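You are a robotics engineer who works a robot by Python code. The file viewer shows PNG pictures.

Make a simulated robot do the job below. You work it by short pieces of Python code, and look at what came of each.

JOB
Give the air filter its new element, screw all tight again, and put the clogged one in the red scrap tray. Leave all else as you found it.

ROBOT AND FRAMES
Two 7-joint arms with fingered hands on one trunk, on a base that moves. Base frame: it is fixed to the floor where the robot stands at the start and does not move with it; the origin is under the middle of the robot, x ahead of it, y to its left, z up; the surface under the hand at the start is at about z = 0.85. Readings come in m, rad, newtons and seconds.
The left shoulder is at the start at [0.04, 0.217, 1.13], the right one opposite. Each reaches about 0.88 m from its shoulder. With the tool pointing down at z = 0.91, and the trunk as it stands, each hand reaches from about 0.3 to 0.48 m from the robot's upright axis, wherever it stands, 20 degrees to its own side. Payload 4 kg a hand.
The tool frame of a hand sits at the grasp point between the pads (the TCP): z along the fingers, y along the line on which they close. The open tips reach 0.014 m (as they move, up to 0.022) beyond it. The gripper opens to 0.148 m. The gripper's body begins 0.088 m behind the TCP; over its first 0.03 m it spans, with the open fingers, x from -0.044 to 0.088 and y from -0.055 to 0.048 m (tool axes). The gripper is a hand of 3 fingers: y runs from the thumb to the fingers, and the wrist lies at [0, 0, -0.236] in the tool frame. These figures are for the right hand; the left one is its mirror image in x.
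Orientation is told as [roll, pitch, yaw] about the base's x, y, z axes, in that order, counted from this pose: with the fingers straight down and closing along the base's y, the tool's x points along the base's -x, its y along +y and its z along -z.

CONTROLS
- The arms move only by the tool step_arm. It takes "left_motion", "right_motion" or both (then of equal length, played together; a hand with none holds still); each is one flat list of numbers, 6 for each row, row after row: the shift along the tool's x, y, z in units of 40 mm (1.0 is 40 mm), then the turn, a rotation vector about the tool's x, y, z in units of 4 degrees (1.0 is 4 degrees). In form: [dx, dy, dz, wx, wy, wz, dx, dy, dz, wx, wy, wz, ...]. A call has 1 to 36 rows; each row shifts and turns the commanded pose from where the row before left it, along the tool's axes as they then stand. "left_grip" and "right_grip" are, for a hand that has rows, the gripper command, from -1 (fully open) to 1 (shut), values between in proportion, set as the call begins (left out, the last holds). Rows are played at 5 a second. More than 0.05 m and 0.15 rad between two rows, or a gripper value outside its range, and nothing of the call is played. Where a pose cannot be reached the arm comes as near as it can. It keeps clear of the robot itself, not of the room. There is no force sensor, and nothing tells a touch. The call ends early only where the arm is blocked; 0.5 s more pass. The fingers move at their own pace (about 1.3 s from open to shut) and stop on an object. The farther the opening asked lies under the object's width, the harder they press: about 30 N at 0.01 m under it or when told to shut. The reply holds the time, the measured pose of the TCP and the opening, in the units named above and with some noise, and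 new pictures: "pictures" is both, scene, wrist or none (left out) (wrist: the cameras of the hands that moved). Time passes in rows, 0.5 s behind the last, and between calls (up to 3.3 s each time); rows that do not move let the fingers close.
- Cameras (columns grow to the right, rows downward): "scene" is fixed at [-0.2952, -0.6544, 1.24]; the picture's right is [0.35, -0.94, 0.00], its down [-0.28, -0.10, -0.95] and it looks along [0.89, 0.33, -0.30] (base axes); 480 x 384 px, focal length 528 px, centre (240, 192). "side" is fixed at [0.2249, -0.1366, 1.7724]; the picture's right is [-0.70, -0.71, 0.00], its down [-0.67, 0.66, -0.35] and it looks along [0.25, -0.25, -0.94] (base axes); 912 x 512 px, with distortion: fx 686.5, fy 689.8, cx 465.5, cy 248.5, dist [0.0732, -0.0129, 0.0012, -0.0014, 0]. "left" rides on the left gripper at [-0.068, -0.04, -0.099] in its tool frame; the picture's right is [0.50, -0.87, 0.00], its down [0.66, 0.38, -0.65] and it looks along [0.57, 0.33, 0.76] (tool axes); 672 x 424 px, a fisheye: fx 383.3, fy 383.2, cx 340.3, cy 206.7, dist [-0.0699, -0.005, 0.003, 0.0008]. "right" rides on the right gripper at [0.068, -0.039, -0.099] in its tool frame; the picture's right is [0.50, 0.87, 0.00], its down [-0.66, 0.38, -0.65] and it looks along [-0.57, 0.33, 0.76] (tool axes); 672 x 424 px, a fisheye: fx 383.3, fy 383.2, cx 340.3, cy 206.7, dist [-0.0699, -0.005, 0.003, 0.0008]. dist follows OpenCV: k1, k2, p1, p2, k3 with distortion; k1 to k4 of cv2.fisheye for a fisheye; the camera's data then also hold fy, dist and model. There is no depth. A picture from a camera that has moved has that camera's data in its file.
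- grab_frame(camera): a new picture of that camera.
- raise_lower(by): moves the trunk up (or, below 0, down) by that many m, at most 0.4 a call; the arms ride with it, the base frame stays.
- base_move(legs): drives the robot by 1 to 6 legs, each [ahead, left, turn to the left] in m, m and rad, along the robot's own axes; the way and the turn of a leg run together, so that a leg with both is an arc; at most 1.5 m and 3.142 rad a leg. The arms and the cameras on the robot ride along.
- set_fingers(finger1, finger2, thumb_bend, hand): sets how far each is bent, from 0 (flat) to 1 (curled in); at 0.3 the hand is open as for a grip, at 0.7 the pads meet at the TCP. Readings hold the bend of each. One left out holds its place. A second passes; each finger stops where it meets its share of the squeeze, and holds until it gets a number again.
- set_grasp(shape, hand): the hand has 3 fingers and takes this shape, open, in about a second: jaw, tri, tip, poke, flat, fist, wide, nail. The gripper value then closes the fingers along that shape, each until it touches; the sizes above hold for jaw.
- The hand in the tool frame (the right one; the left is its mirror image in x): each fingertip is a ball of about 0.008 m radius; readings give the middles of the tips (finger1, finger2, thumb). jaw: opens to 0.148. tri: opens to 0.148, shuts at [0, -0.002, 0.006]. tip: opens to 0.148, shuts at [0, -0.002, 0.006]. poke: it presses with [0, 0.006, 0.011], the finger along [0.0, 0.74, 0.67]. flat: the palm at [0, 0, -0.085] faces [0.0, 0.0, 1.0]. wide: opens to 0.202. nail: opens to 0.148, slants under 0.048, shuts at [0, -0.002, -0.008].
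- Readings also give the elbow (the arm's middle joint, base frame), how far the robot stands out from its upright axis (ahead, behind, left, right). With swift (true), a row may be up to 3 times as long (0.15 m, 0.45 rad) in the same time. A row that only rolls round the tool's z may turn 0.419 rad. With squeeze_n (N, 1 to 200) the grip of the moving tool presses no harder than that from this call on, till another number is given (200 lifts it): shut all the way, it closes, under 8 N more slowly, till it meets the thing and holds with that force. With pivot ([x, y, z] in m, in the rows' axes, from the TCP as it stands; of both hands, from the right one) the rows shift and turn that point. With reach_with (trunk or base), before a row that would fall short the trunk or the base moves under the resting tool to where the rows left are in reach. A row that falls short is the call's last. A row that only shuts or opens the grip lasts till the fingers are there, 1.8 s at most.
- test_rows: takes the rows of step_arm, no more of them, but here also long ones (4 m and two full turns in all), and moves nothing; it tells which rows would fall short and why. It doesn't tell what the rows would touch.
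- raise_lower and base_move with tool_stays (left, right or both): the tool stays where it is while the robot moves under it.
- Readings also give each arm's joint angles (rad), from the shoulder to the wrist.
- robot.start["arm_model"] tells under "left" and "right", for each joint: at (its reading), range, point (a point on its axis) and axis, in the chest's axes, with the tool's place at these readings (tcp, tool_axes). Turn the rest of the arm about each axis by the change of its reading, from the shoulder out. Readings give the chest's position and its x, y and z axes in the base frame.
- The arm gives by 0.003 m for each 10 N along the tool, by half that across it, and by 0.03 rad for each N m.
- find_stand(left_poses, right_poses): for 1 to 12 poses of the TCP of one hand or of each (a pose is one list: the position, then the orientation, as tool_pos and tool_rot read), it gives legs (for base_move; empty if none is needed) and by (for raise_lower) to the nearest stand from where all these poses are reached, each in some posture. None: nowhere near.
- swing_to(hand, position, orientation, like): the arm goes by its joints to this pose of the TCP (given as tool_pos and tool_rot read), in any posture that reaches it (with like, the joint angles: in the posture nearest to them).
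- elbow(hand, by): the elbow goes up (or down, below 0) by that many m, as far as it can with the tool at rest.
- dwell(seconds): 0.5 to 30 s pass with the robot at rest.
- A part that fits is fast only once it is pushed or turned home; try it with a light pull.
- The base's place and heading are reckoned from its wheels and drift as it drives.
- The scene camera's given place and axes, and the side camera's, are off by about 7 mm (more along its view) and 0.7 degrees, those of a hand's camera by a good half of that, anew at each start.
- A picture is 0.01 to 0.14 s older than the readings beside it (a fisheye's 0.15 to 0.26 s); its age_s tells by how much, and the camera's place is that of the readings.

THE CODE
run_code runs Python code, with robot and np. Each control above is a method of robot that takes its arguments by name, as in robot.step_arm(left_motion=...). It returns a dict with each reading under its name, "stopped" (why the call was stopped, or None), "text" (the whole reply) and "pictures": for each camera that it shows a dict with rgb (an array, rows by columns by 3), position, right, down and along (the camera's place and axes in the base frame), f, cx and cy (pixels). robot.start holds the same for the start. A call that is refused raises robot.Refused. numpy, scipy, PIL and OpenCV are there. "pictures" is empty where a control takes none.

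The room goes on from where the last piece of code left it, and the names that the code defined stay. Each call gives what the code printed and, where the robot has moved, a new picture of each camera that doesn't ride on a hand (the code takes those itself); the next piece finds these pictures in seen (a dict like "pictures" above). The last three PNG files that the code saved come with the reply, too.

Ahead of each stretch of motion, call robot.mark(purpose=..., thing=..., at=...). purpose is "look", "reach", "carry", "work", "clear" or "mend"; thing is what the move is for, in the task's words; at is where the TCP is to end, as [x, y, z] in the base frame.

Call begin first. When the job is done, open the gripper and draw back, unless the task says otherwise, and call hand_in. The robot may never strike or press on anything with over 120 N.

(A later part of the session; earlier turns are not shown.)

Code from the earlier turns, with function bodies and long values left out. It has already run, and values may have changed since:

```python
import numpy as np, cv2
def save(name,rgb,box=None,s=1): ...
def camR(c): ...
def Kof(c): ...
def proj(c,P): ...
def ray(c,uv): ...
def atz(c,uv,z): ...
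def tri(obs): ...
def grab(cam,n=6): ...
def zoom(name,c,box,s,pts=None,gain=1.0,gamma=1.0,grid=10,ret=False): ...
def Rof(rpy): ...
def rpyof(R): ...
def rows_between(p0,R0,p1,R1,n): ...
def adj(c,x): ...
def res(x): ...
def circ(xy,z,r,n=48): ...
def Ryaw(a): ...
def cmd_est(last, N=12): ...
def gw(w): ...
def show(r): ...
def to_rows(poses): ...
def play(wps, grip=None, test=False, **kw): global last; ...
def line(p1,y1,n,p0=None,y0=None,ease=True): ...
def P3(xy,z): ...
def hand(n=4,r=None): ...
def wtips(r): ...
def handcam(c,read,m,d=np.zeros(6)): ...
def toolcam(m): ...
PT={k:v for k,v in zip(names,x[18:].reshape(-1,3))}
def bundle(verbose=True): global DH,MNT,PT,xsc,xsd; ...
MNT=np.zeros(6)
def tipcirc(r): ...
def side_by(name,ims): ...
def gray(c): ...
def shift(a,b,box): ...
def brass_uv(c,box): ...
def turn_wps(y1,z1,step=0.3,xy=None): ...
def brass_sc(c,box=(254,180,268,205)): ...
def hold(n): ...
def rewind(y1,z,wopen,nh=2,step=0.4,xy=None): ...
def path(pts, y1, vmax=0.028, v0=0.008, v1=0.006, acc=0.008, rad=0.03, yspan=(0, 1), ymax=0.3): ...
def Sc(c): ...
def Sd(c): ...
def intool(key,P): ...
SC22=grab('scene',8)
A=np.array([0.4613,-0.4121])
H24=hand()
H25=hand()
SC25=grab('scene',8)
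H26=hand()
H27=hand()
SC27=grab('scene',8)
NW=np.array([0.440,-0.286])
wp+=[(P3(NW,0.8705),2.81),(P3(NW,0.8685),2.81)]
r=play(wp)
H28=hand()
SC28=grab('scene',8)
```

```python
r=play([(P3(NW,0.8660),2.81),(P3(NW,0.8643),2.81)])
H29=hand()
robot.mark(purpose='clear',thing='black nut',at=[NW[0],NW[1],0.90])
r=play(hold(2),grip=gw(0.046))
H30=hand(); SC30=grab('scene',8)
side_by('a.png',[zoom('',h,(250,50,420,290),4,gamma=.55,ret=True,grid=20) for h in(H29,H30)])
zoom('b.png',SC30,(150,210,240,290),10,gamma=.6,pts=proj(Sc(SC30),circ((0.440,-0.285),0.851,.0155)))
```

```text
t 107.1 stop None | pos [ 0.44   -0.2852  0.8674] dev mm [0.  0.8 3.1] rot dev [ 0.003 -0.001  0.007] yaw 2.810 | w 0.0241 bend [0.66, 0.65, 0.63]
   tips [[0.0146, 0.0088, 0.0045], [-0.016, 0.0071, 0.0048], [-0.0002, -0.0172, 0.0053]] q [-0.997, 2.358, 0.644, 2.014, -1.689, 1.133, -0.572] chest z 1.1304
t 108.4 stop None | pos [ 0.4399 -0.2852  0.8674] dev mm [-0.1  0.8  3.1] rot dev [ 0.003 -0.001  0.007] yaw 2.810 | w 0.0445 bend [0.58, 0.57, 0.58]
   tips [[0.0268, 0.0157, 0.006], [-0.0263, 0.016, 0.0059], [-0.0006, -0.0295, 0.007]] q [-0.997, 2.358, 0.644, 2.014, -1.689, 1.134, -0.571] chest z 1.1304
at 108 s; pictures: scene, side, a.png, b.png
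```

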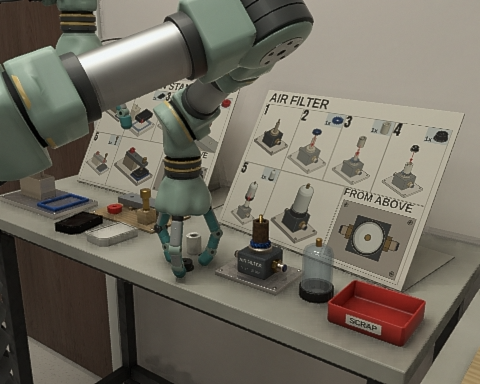

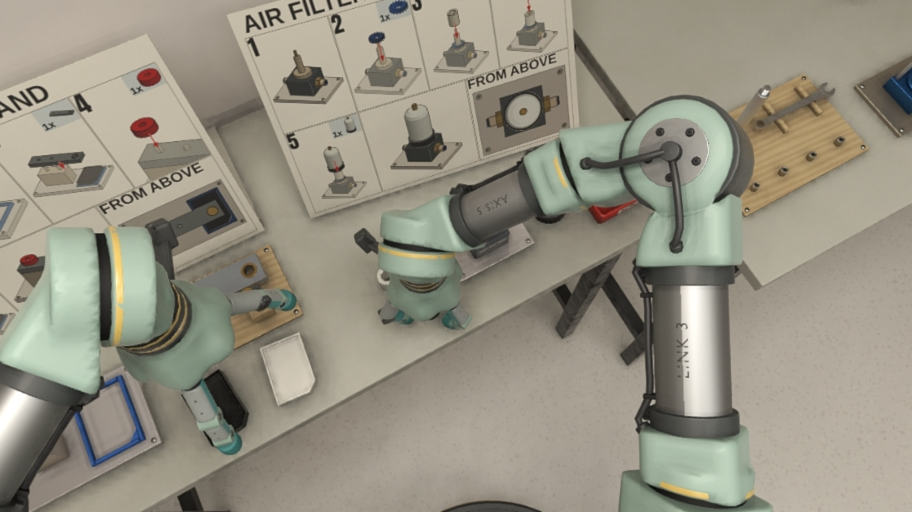

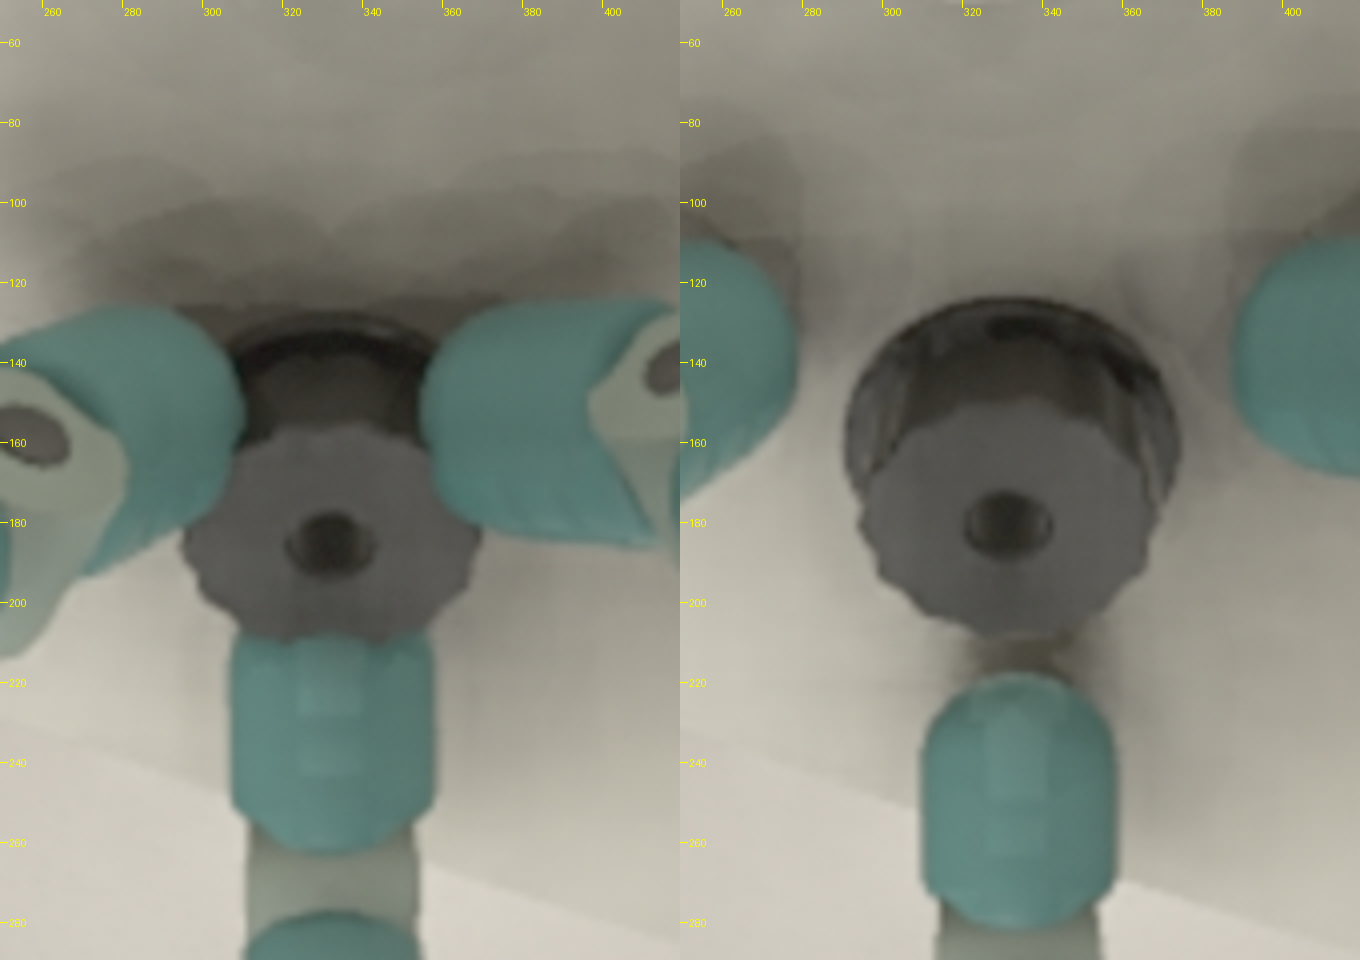

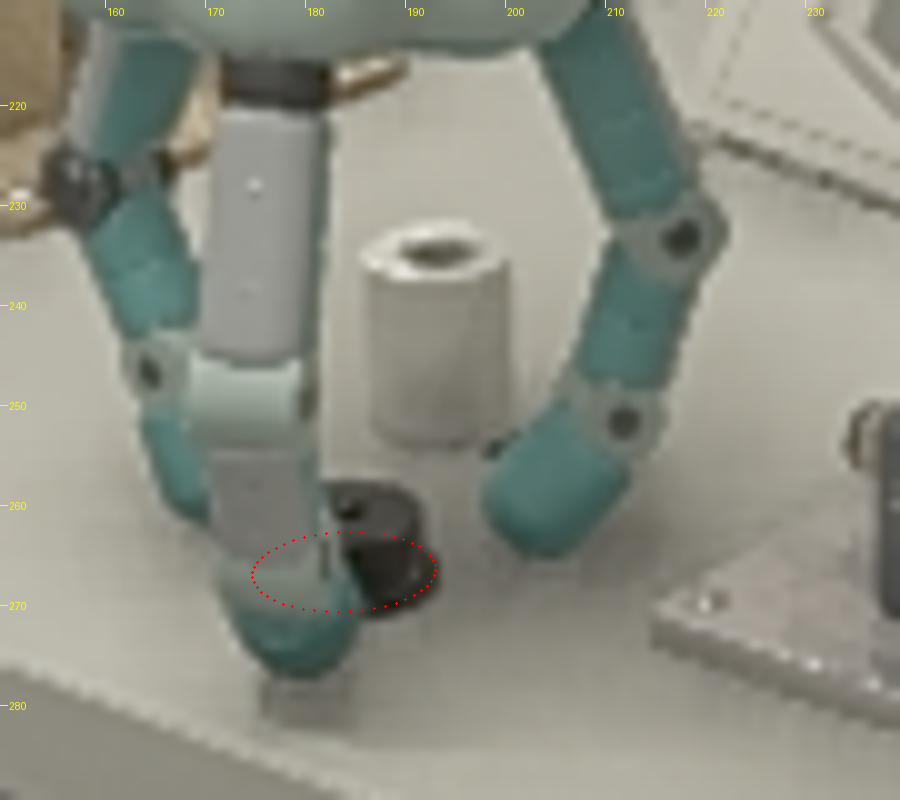

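```python
A=np.array([0.4615,-0.4128])
robot.mark(purpose='reach',thing='clogged filter element',at=[A[0],A[1],0.942])
wp=path([P3(NW,0.985),P3(A,0.99),P3(A,0.9405)],2.45,rad=[0.06,0.018],yspan=(0.1,0.85),acc=0.007,v1=0.005,ymax=0.14)
print(np.array([np.r_[p,y] for p,y in wp]).round(3))
r=play(wp)
H31=hand(); Hc=handcam(H31,H31['read'],MNT)
AX=np.array([0.4622,-0.4122])
pts=np.vstack([circ(AX,0.9445,.0127),circ(AX,0.955,.003,12),wtips(last)])
zoom('a.png',H31,(200,30,470,300),4.5,grid=20,gamma=.55,pts=proj(Hc,pts))
SC31=grab('scene',6); zoom('b.png',SC31,(215,170,345,310),8,gamma=.6)
```

```text
[[ 0.44  -0.286  0.875  2.81 ]
 [ 0.44  -0.286  0.891  2.81 ]
 [ 0.44  -0.286  0.913  2.784]
 [ 0.44  -0.287  0.939  2.742]
 [ 0.442 -0.295  0.963  2.69 ]
 [ 0.445 -0.314  0.98   2.634]
 [ 0.449 -0.339  0.987  2.577]
 [ 0.453 -0.364  0.988  2.524]
 [ 0.458 -0.39   0.989  2.48 ]
 [ 0.461 -0.411  0.981  2.45 ]
 [ 0.462 -0.413  0.962  2.45 ]
 [ 0.462 -0.413  0.948  2.45 ]
 [ 0.462 -0.413  0.94   2.45 ]]
t 111.4 stop None | pos [ 0.4611 -0.4135  0.9422] dev mm [-0.4 -0.7  1.7] rot dev [0.003 0.003 0.004] yaw 2.450 | w 0.0449 bend [0.58, 0.57, 0.58]
   tips [[0.0268, 0.0157, 0.006], [-0.0263, 0.016, 0.0059], [-0.0009, -0.0307, 0.0066]] q [-0.759, 2.175, 0.529, 1.754, -1.587, 1.415, -0.806] chest z 1.131
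at 111 s; pictures: scene, side, a.png, b.png
```

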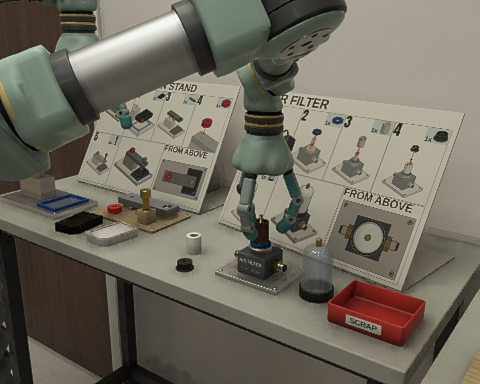

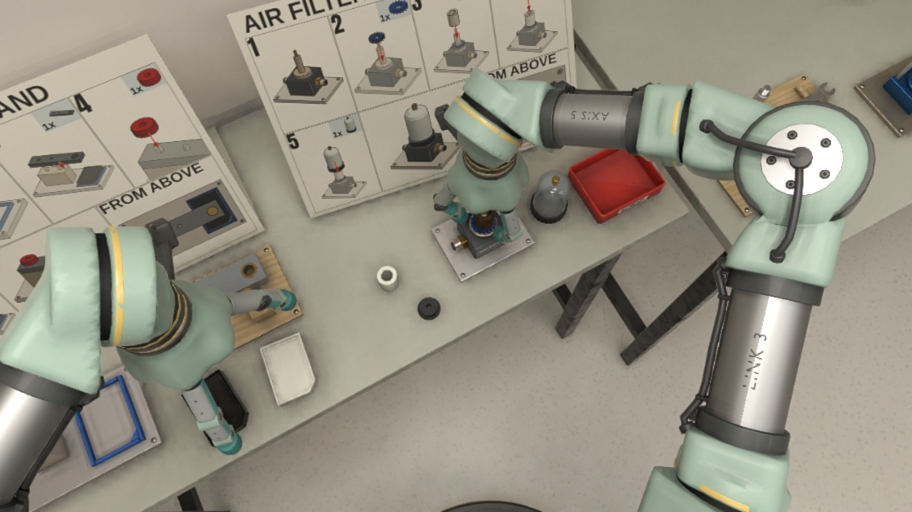

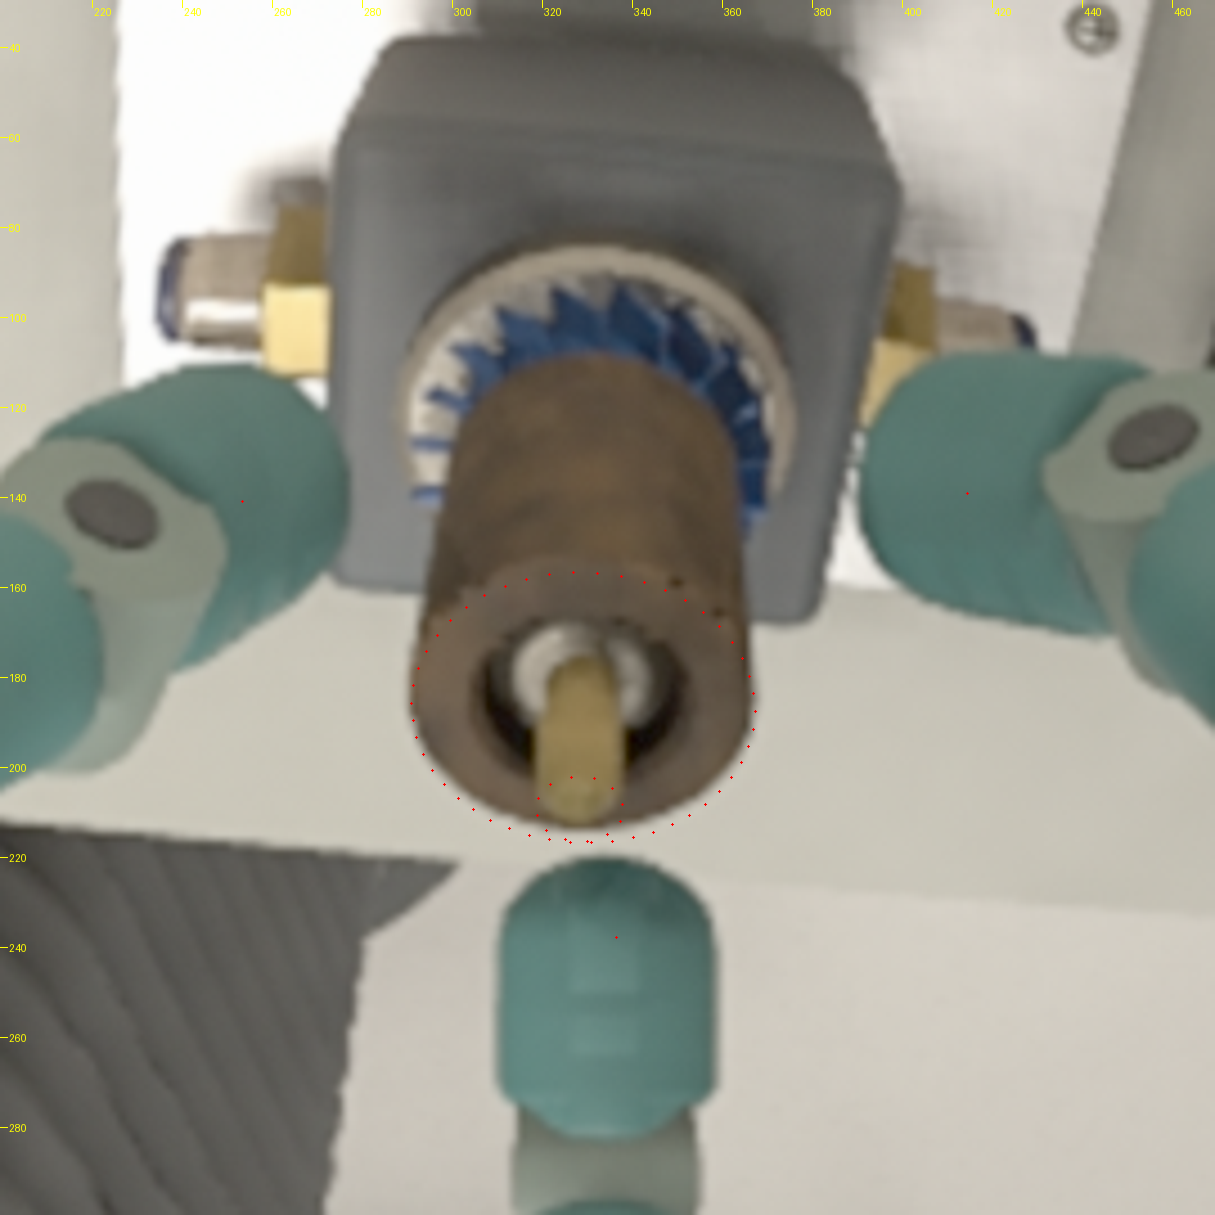

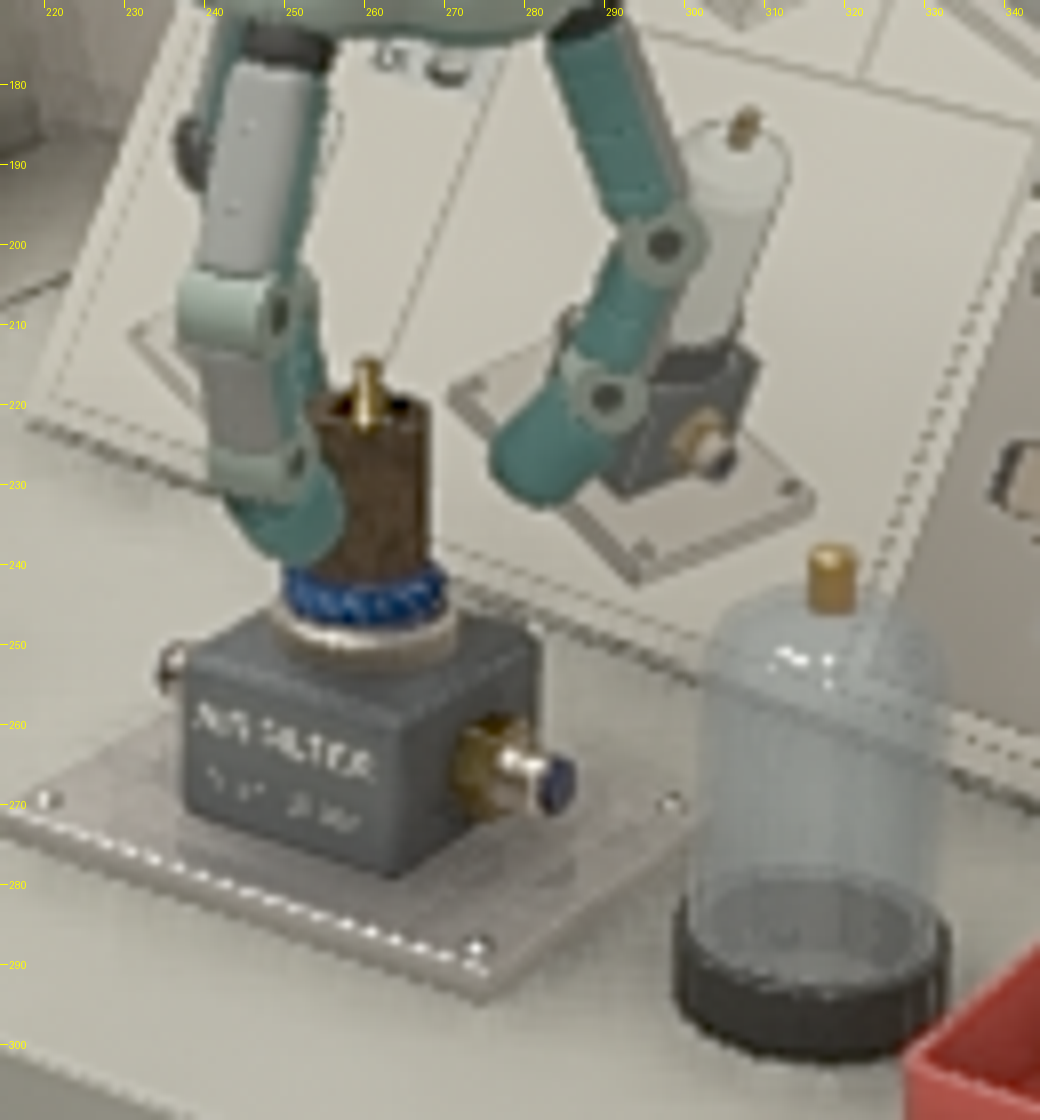

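```python
A=np.array([0.4618,-0.4114])
r=play([(P3(A,0.9405),2.45)]*5,grip=1.0,squeeze_n=12); tipcirc(r)
H32=hand()
robot.mark(purpose='carry',thing='clogged filter element',at=[0.392,-0.610,0.882])
r=play([(P3(A,z),2.45) for z in(0.9435,0.949,0.957)]); 
H33=hand()
side_by('a.png',[zoom('',h,(250,50,420,290),4,gamma=.55,ret=True,grid=20) for h in(H32,H33)])
SC33=grab('scene',6); zoom('b.png',SC33,(215,170,345,310),8,gamma=.6)
SD31=grab('side',6); zoom('c.png',SD31,(520,125,690,235),7,gamma=.7)
```

```text
t 113.0 stop None | pos [ 0.4636 -0.411   0.9431] dev mm [1.8 0.4 2.6] rot dev [0.001 0.002 0.004] yaw 2.450 | w 0.0217 bend [0.65, 0.64, 0.64]
   tips [[0.0163, 0.0089, 0.0057], [-0.0157, 0.0085, 0.0059], [0.0001, -0.0183, 0.0054]] q [-0.763, 2.178, 0.532, 1.752, -1.585, 1.414, -0.805] chest z 1.1309
   tip circle centre (tool mm) [ 0.4 -0.1] r 18.2 world [ 0.4639 -0.4112  0.9374]
t 114.1 stop None | pos [ 0.4629 -0.4112  0.9598] dev mm [1.1 0.2 2.8] rot dev [0.001 0.002 0.004] yaw 2.450 | w 0.023 bend [0.65, 0.64, 0.64]
   tips [[0.0163, 0.0089, 0.0057], [-0.0158, 0.0091, 0.0061], [-0.0005, -0.0188, 0.0058]] q [-0.726, 2.19, 0.527, 1.74, -1.569, 1.45, -0.833] chest z 1.131
at 114 s; pictures: scene, side, a.png, b.png, c.png
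```

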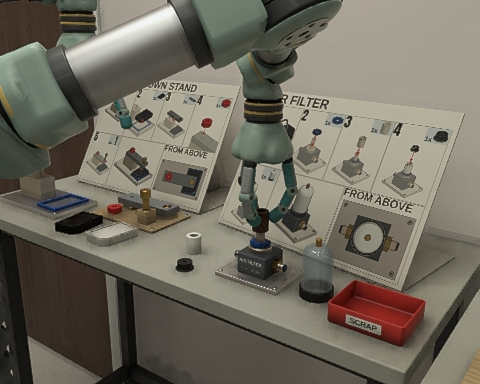

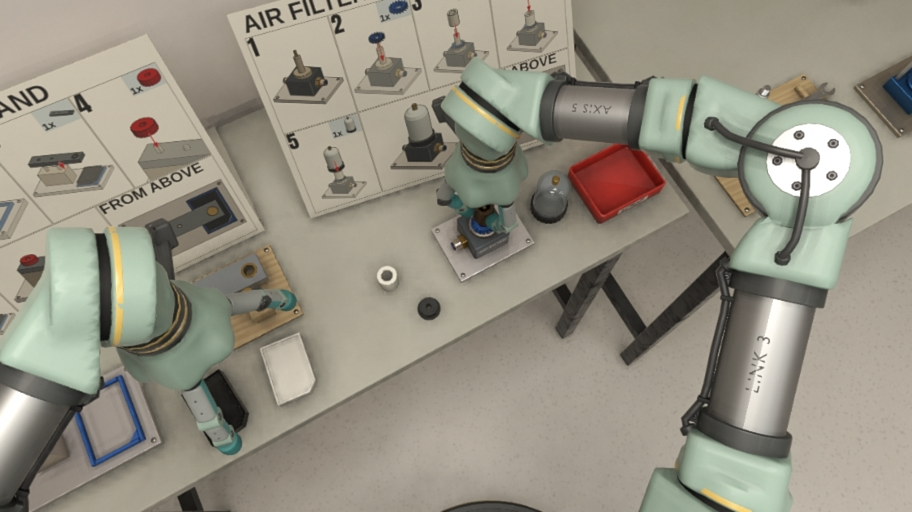

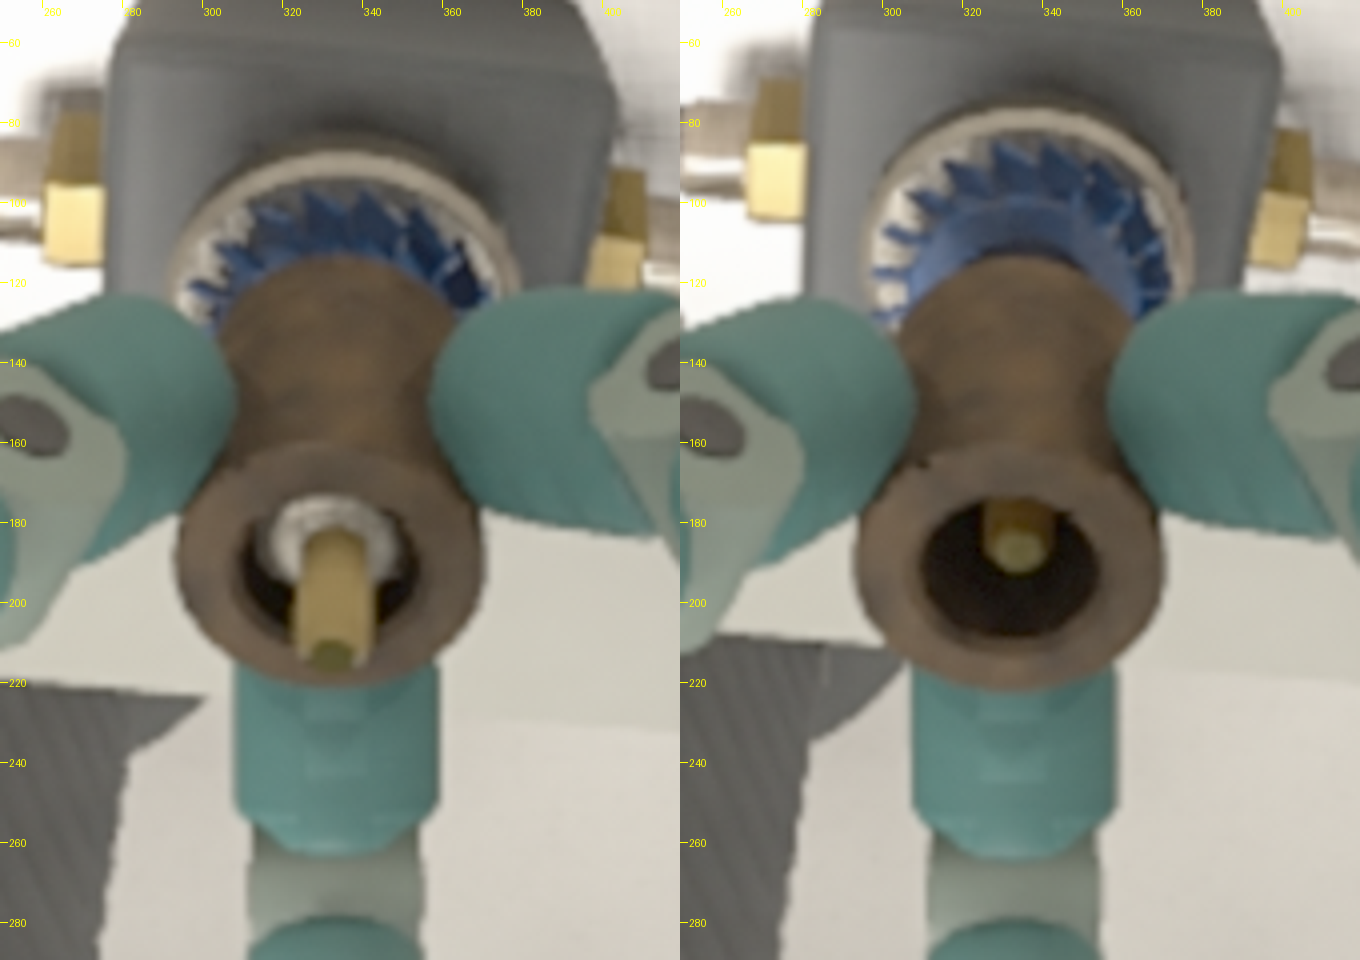

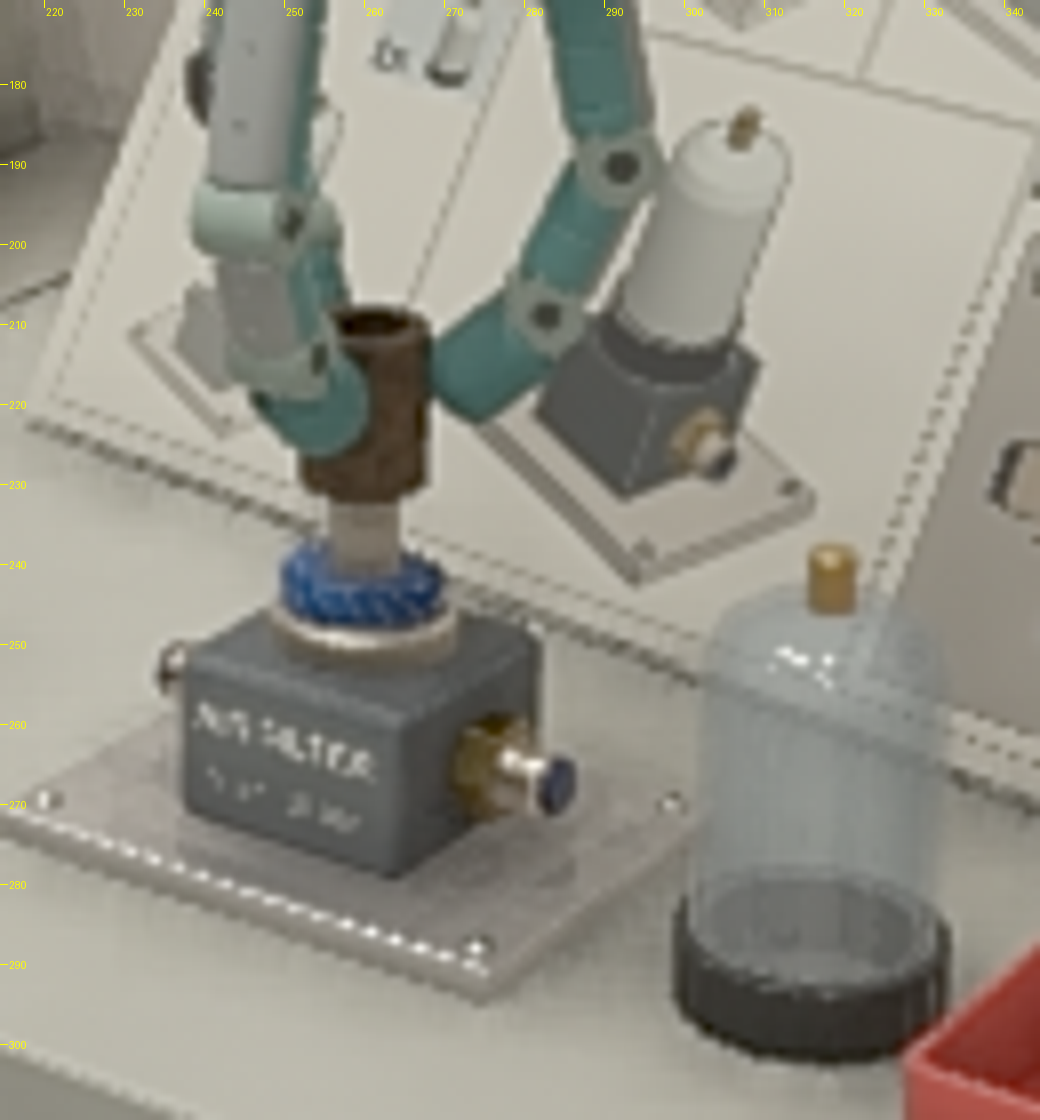

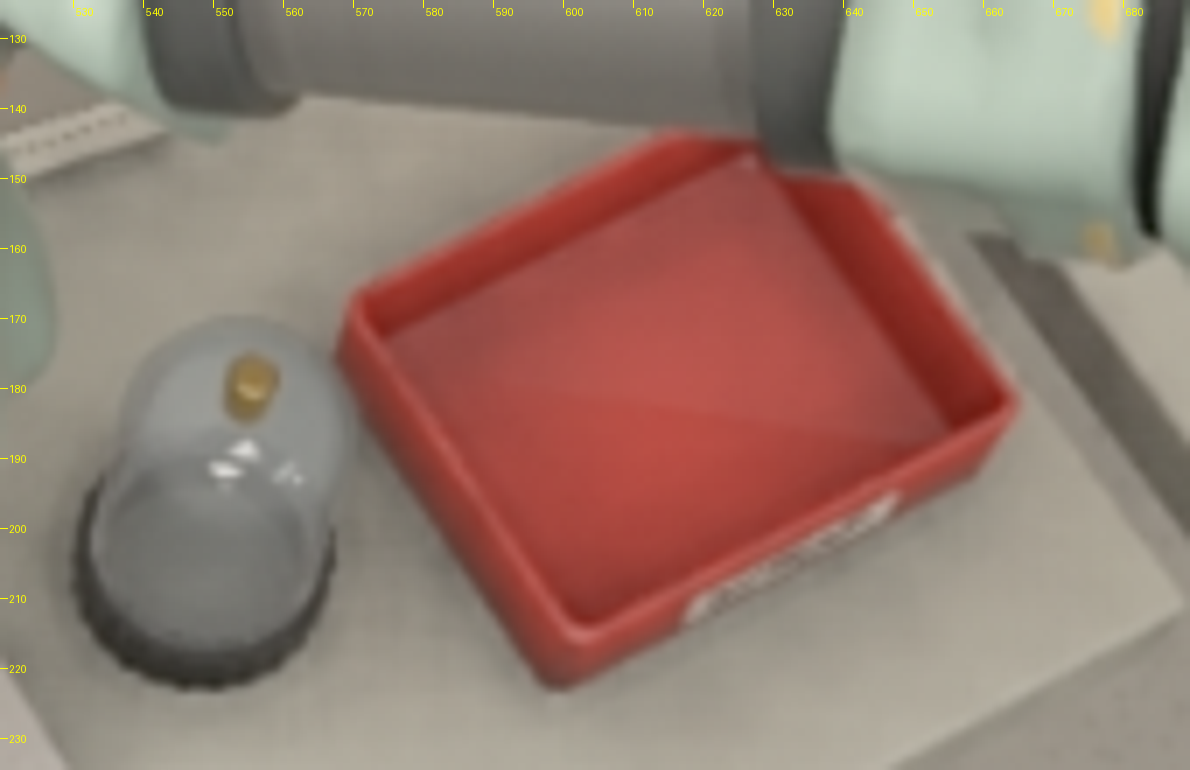

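```python
cs=[tri([(Sd(SD31),a),(Sc(SC33),b)]) for a,b in(((570,166.7),(354,279.8)),((602,215),(328,301)),((664,182),(403,327)))]
for c in cs: print(c[0].round(4),c[1])
TCn=(cs[0][0]+cs[2][0])/2; print('tray centre',TCn.round(4), np.linalg.norm(cs[0][0]-cs[1][0]),np.linalg.norm(cs[2][0]-cs[1][0]))
sh=(cs[0][0]-cs[1][0])[:2]; sh/=np.linalg.norm(sh); print(np.degrees(np.arctan2(sh[1],sh[0])))
TW=TCn[:2]+0.007*sh
wp=path([P3(A,1.015),P3(TW,1.005),P3(TW,0.895)],2.32,rad=[0.018,0.05],yspan=(0.2,0.8),acc=0.007,v0=0.01,ymax=0.14)
print(np.array([np.r_[p,y] for p,y in wp]).round(3)); print(play(wp+[(P3(TW,0.88),2.32)],test=True))
```

```text
[ 0.4422 -0.5703  0.8786] [array([-0.3,  0.7]), array([ 0.7, -0.4])]
[ 0.3598 -0.5465  0.8805] [array([-0.1,  0.3]), array([ 0.3, -0.2])]
[ 0.3324 -0.6484  0.8782] [array([-0.1,  0.3]), array([ 0.3, -0.2])]
tray centre [ 0.3873 -0.6093  0.8784] 0.08576258074929254 0.10557849420929682
-16.133015579289786
[[ 0.462 -0.411  0.97   2.45 ]
 [ 0.462 -0.411  0.99   2.45 ]
 [ 0.459 -0.42   1.013  2.45 ]
 [ 0.45  -0.445  1.013  2.444]
 [ 0.441 -0.471  1.012  2.43 ]
 [ 0.433 -0.497  1.011  2.412]
 [ 0.424 -0.523  1.009  2.391]
 [ 0.415 -0.549  1.008  2.37 ]
 [ 0.406 -0.575  1.006  2.351]
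 [ 0.398 -0.598  0.994  2.334]
 [ 0.394 -0.61   0.97   2.321]
 [ 0.394 -0.611  0.943  2.32 ]
 [ 0.394 -0.611  0.92   2.32 ]
 [ 0.394 -0.611  0.904  2.32 ]
 [ 0.394 -0.611  0.895  2.32 ]]
every row is in reach
right fingertips at the last pose, as now bent (base frame): [[0.401, -0.629, 0.876], [0.379, -0.606, 0.877], [0.41, -0.598, 0.876]]
at 114 s; pictures: scene, side
```

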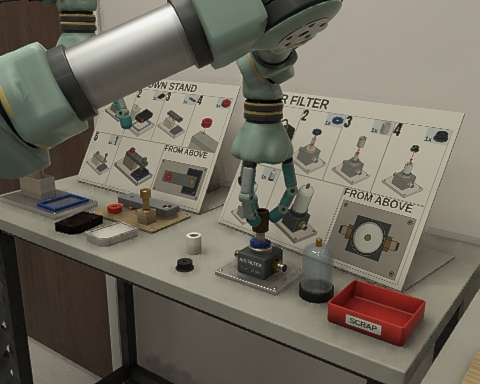

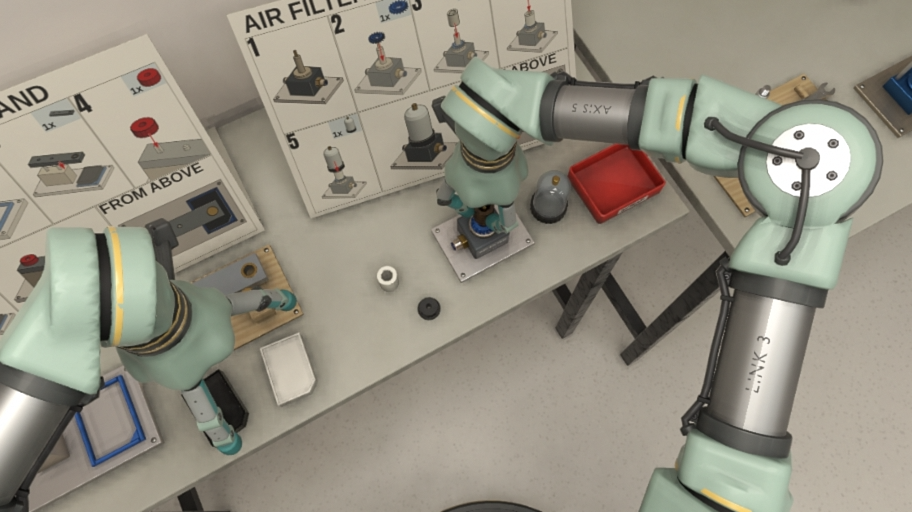

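```python
r=play(wp+[(P3(TW,0.888),2.32),(P3(TW,0.8835),2.32)])
H34=hand(); SC34=grab('scene',8)
zoom('a.png',H34,(0,0,672,424),2,grid=20,gamma=.7)
zoom('b.png',SC34,(290,220,440,360),7,gamma=.6)
zoom('c.png',SC34,(230,200,290,265),14,gamma=.6)
```

```text
t 117.8 stop None | pos [ 0.3953 -0.612   0.8855] dev mm [ 1.3 -0.7  2. ] rot dev [ 0.001 -0.001  0.012] yaw 2.320 | w 0.023 bend [0.65, 0.64, 0.64]
   tips [[0.0163, 0.0089, 0.0057], [-0.0158, 0.0091, 0.0061], [-0.0005, -0.0188, 0.0058]] q [-0.606, 1.859, 0.257, 1.438, -1.702, 1.473, -1.244] chest z 1.1287
at 118 s; pictures: scene, side, a.png, b.png, c.png
```

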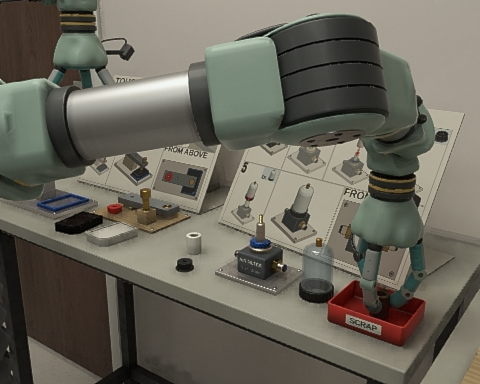

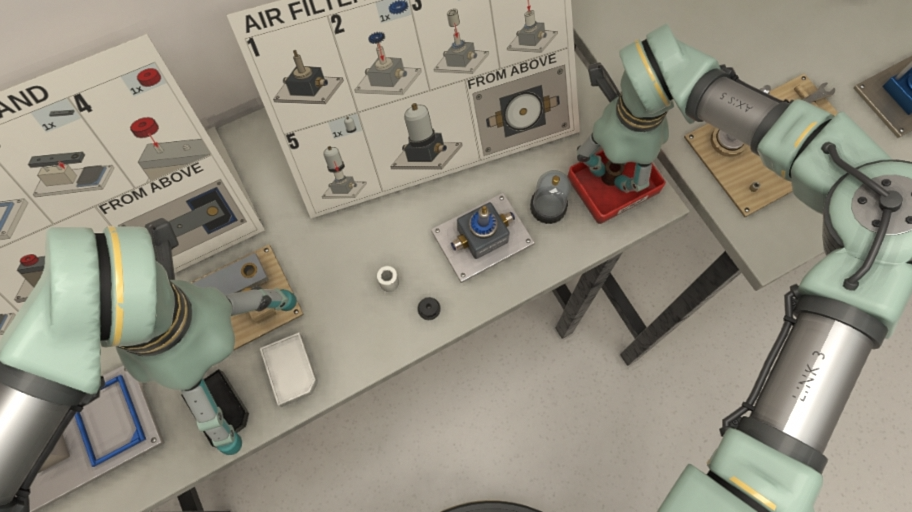

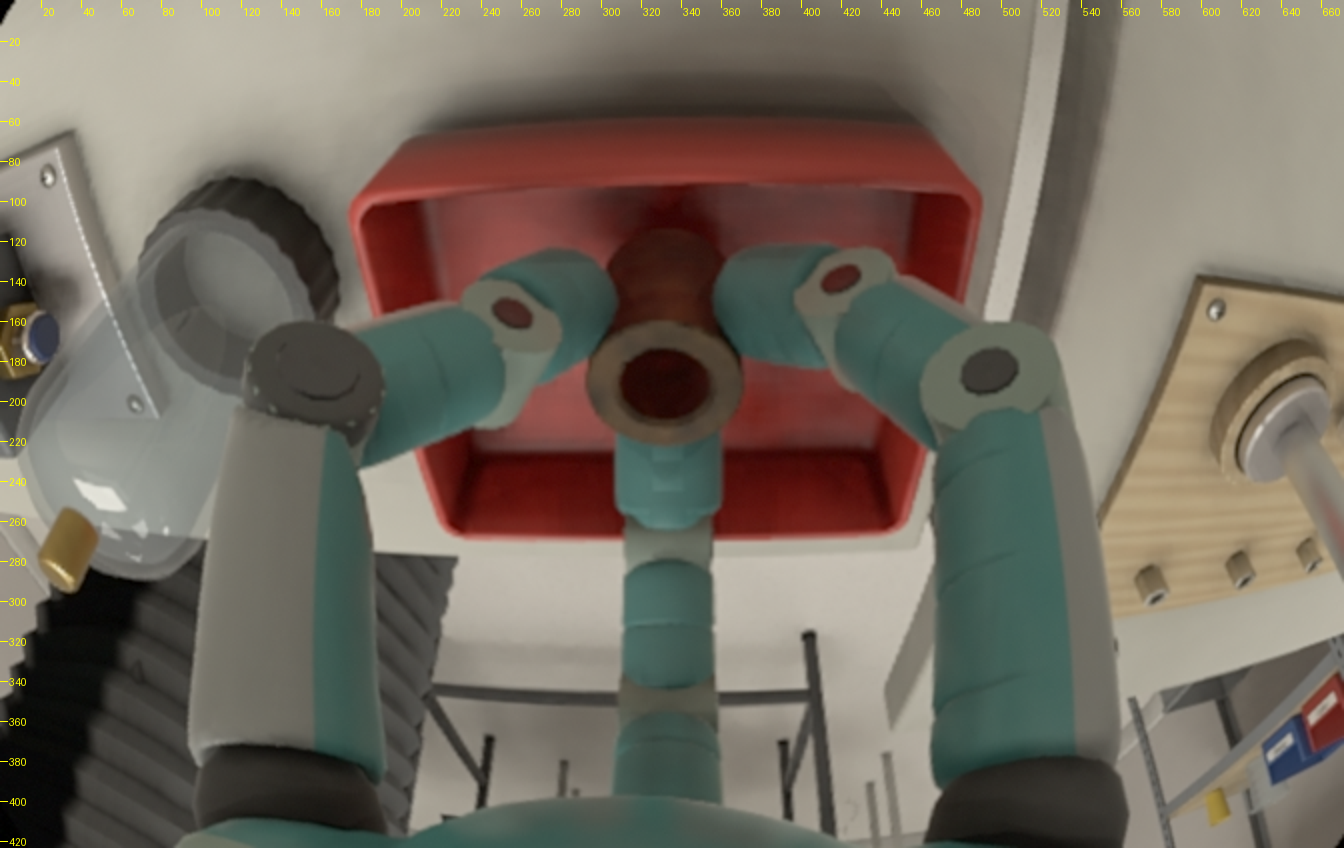

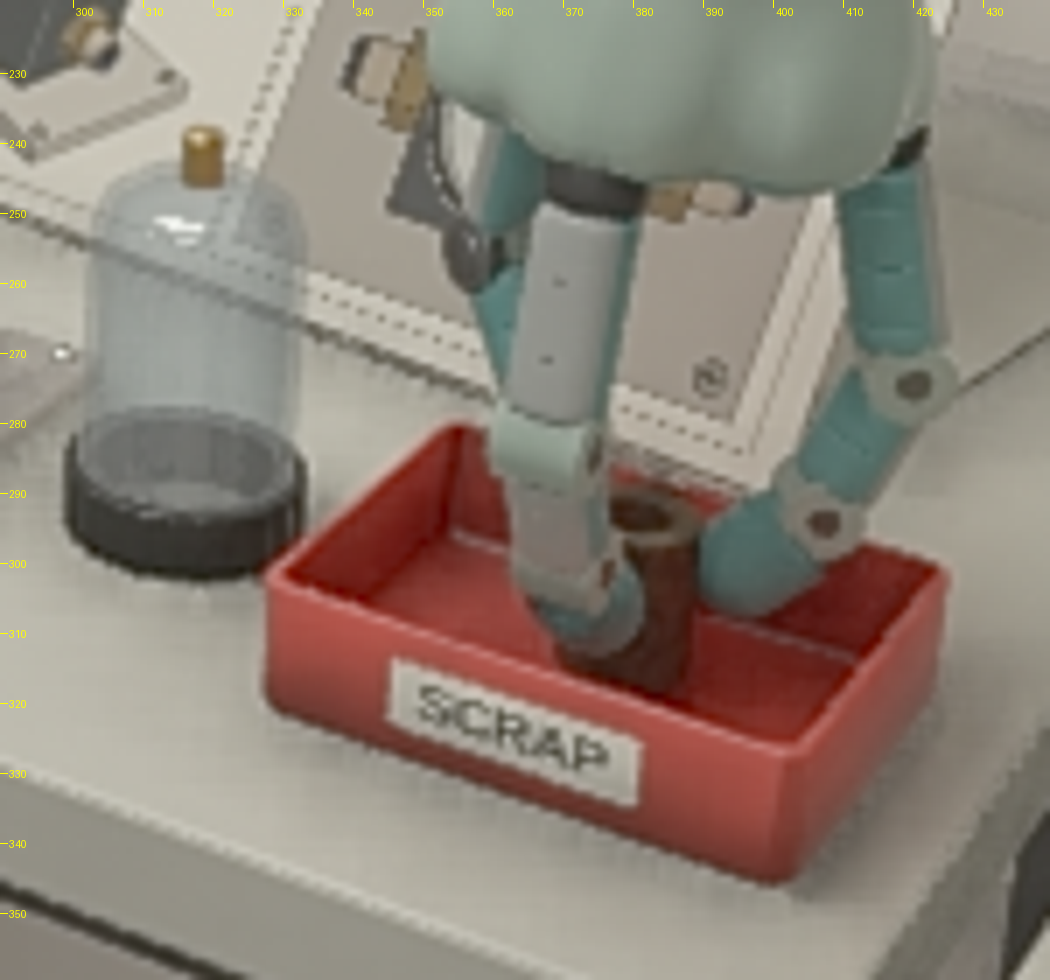

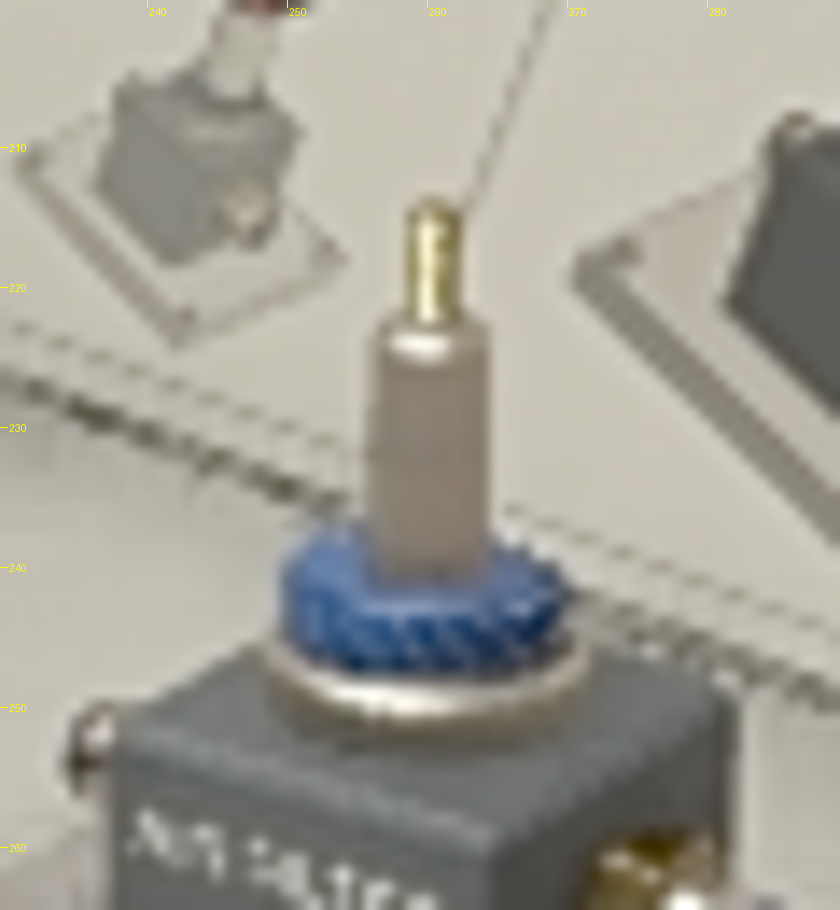

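```python
r=play([(P3(TW,0.8815),2.32),(P3(TW,0.8800),2.32)])
robot.mark(purpose='clear',thing='clogged filter element',at=[TW[0],TW[1],0.93])
r=play(hold(2),grip=gw(0.040))
H35=hand()
EW=np.array([0.5055,-0.2730])
robot.mark(purpose='reach',thing='new filter element',at=[EW[0],EW[1],0.880])
wp=path([P3(TW,1.0),P3(EW,0.995),P3(EW,0.905)],2.45,rad=[0.05,0.07],yspan=(0.2,0.8),acc=0.008,vmax=0.035,v0=0.008,v1=0.008,ymax=0.14)
print(np.array([np.r_[p,y] for p,y in wp]).round(3)); print(play(wp,test=True))
k=4
r=play(wp[:k]); r=play(wp[k:],grip=gw(0.048))
H36=hand(); Hc=handcam(H36,H36['read'],MNT)
pts=np.vstack([circ(PT['new'][:2],0.8818,.0127),wtips(last)])
zoom('a.png',H36,(200,30,470,300),4.5,grid=20,gamma=.9,pts=proj(Hc,pts))
zoom('b.png',H35,(150,30,520,300),3,grid=20,gamma=.7)
```

```text
t 118.7 stop None | pos [ 0.3968 -0.6109  0.8827] dev mm [2.8 0.4 2.7] rot dev [ 0.002 -0.004  0.012] yaw 2.320 | w 0.0228 bend [0.65, 0.65, 0.64]
   tips [[0.0163, 0.0089, 0.0057], [-0.0158, 0.0091, 0.0061], [0.0002, -0.0175, 0.005]] q [-0.614, 1.859, 0.26, 1.438, -1.7, 1.466, -1.239] chest z 1.1291
t 120.1 stop None | pos [ 0.3971 -0.6108  0.8812] dev mm [3.1 0.5 1.2] rot dev [ 0.001 -0.001  0.01 ] yaw 2.320 | w 0.0398 bend [0.59, 0.6, 0.59]
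   tips [[0.0233, 0.0142, 0.0062], [-0.0236, 0.0138, 0.0057], [0.0006, -0.0281, 0.0063]] q [-0.616, 1.857, 0.26, 1.442, -1.698, 1.463, -1.237] chest z 1.129
[[ 0.394 -0.611  0.892  2.32 ]
 [ 0.394 -0.611  0.911  2.32 ]
 [ 0.394 -0.611  0.937  2.32 ]
 [ 0.395 -0.609  0.97   2.32 ]
 [ 0.402 -0.588  0.995  2.325]
 [ 0.412 -0.557  0.999  2.336]
 [ 0.423 -0.524  0.999  2.351]
 [ 0.433 -0.492  0.998  2.367]
 [ 0.444 -0.46   0.998  2.385]
 [ 0.455 -0.427  0.997  2.403]
 [ 0.465 -0.395  0.997  2.419]
 [ 0.476 -0.363  0.996  2.434]
 [ 0.487 -0.33   0.995  2.445]
 [ 0.497 -0.3    0.986  2.45 ]
 [ 0.503 -0.279  0.961  2.45 ]
 [ 0.505 -0.273  0.936  2.45 ]
 [ 0.505 -0.273  0.917  2.45 ]
 [ 0.505 -0.273  0.905  2.45 ]]
every row is in reach
right fingertips at the last pose, as now bent (base frame): [[0.515, -0.298, 0.901], [0.478, -0.268, 0.901], [0.523, -0.251, 0.901]]
t 121.5 stop None | pos [ 0.3991 -0.609   0.974 ] dev mm [ 4.3 -0.3  3.8] rot dev [ 0.001 -0.002  0.012] yaw 2.320 | w 0.0399 bend [0.59, 0.6, 0.59]
   tips [[0.0233, 0.0142, 0.0062], [-0.0236, 0.0138, 0.0057], [0.0006, -0.0281, 0.0063]] q [-0.401, 1.944, 0.199, 1.4, -1.705, 1.691, -1.363] chest z 1.1269
t 124.7 stop None | pos [ 0.5073 -0.2709  0.9061] dev mm [1.8 2.1 1.1] rot dev [-0.    -0.002  0.012] yaw 2.450 | w 0.0478 bend [0.57, 0.57, 0.57]
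   tips [[0.0271, 0.0162, 0.006], [-0.0277, 0.0163, 0.0058], [0.0003, -0.0321, 0.0057]] q [-1.005, 2.484, 0.709, 1.745, -1.51, 1.234, -0.445] chest z 1.1306
at 125 s; pictures: scene, side, a.png, b.png
```

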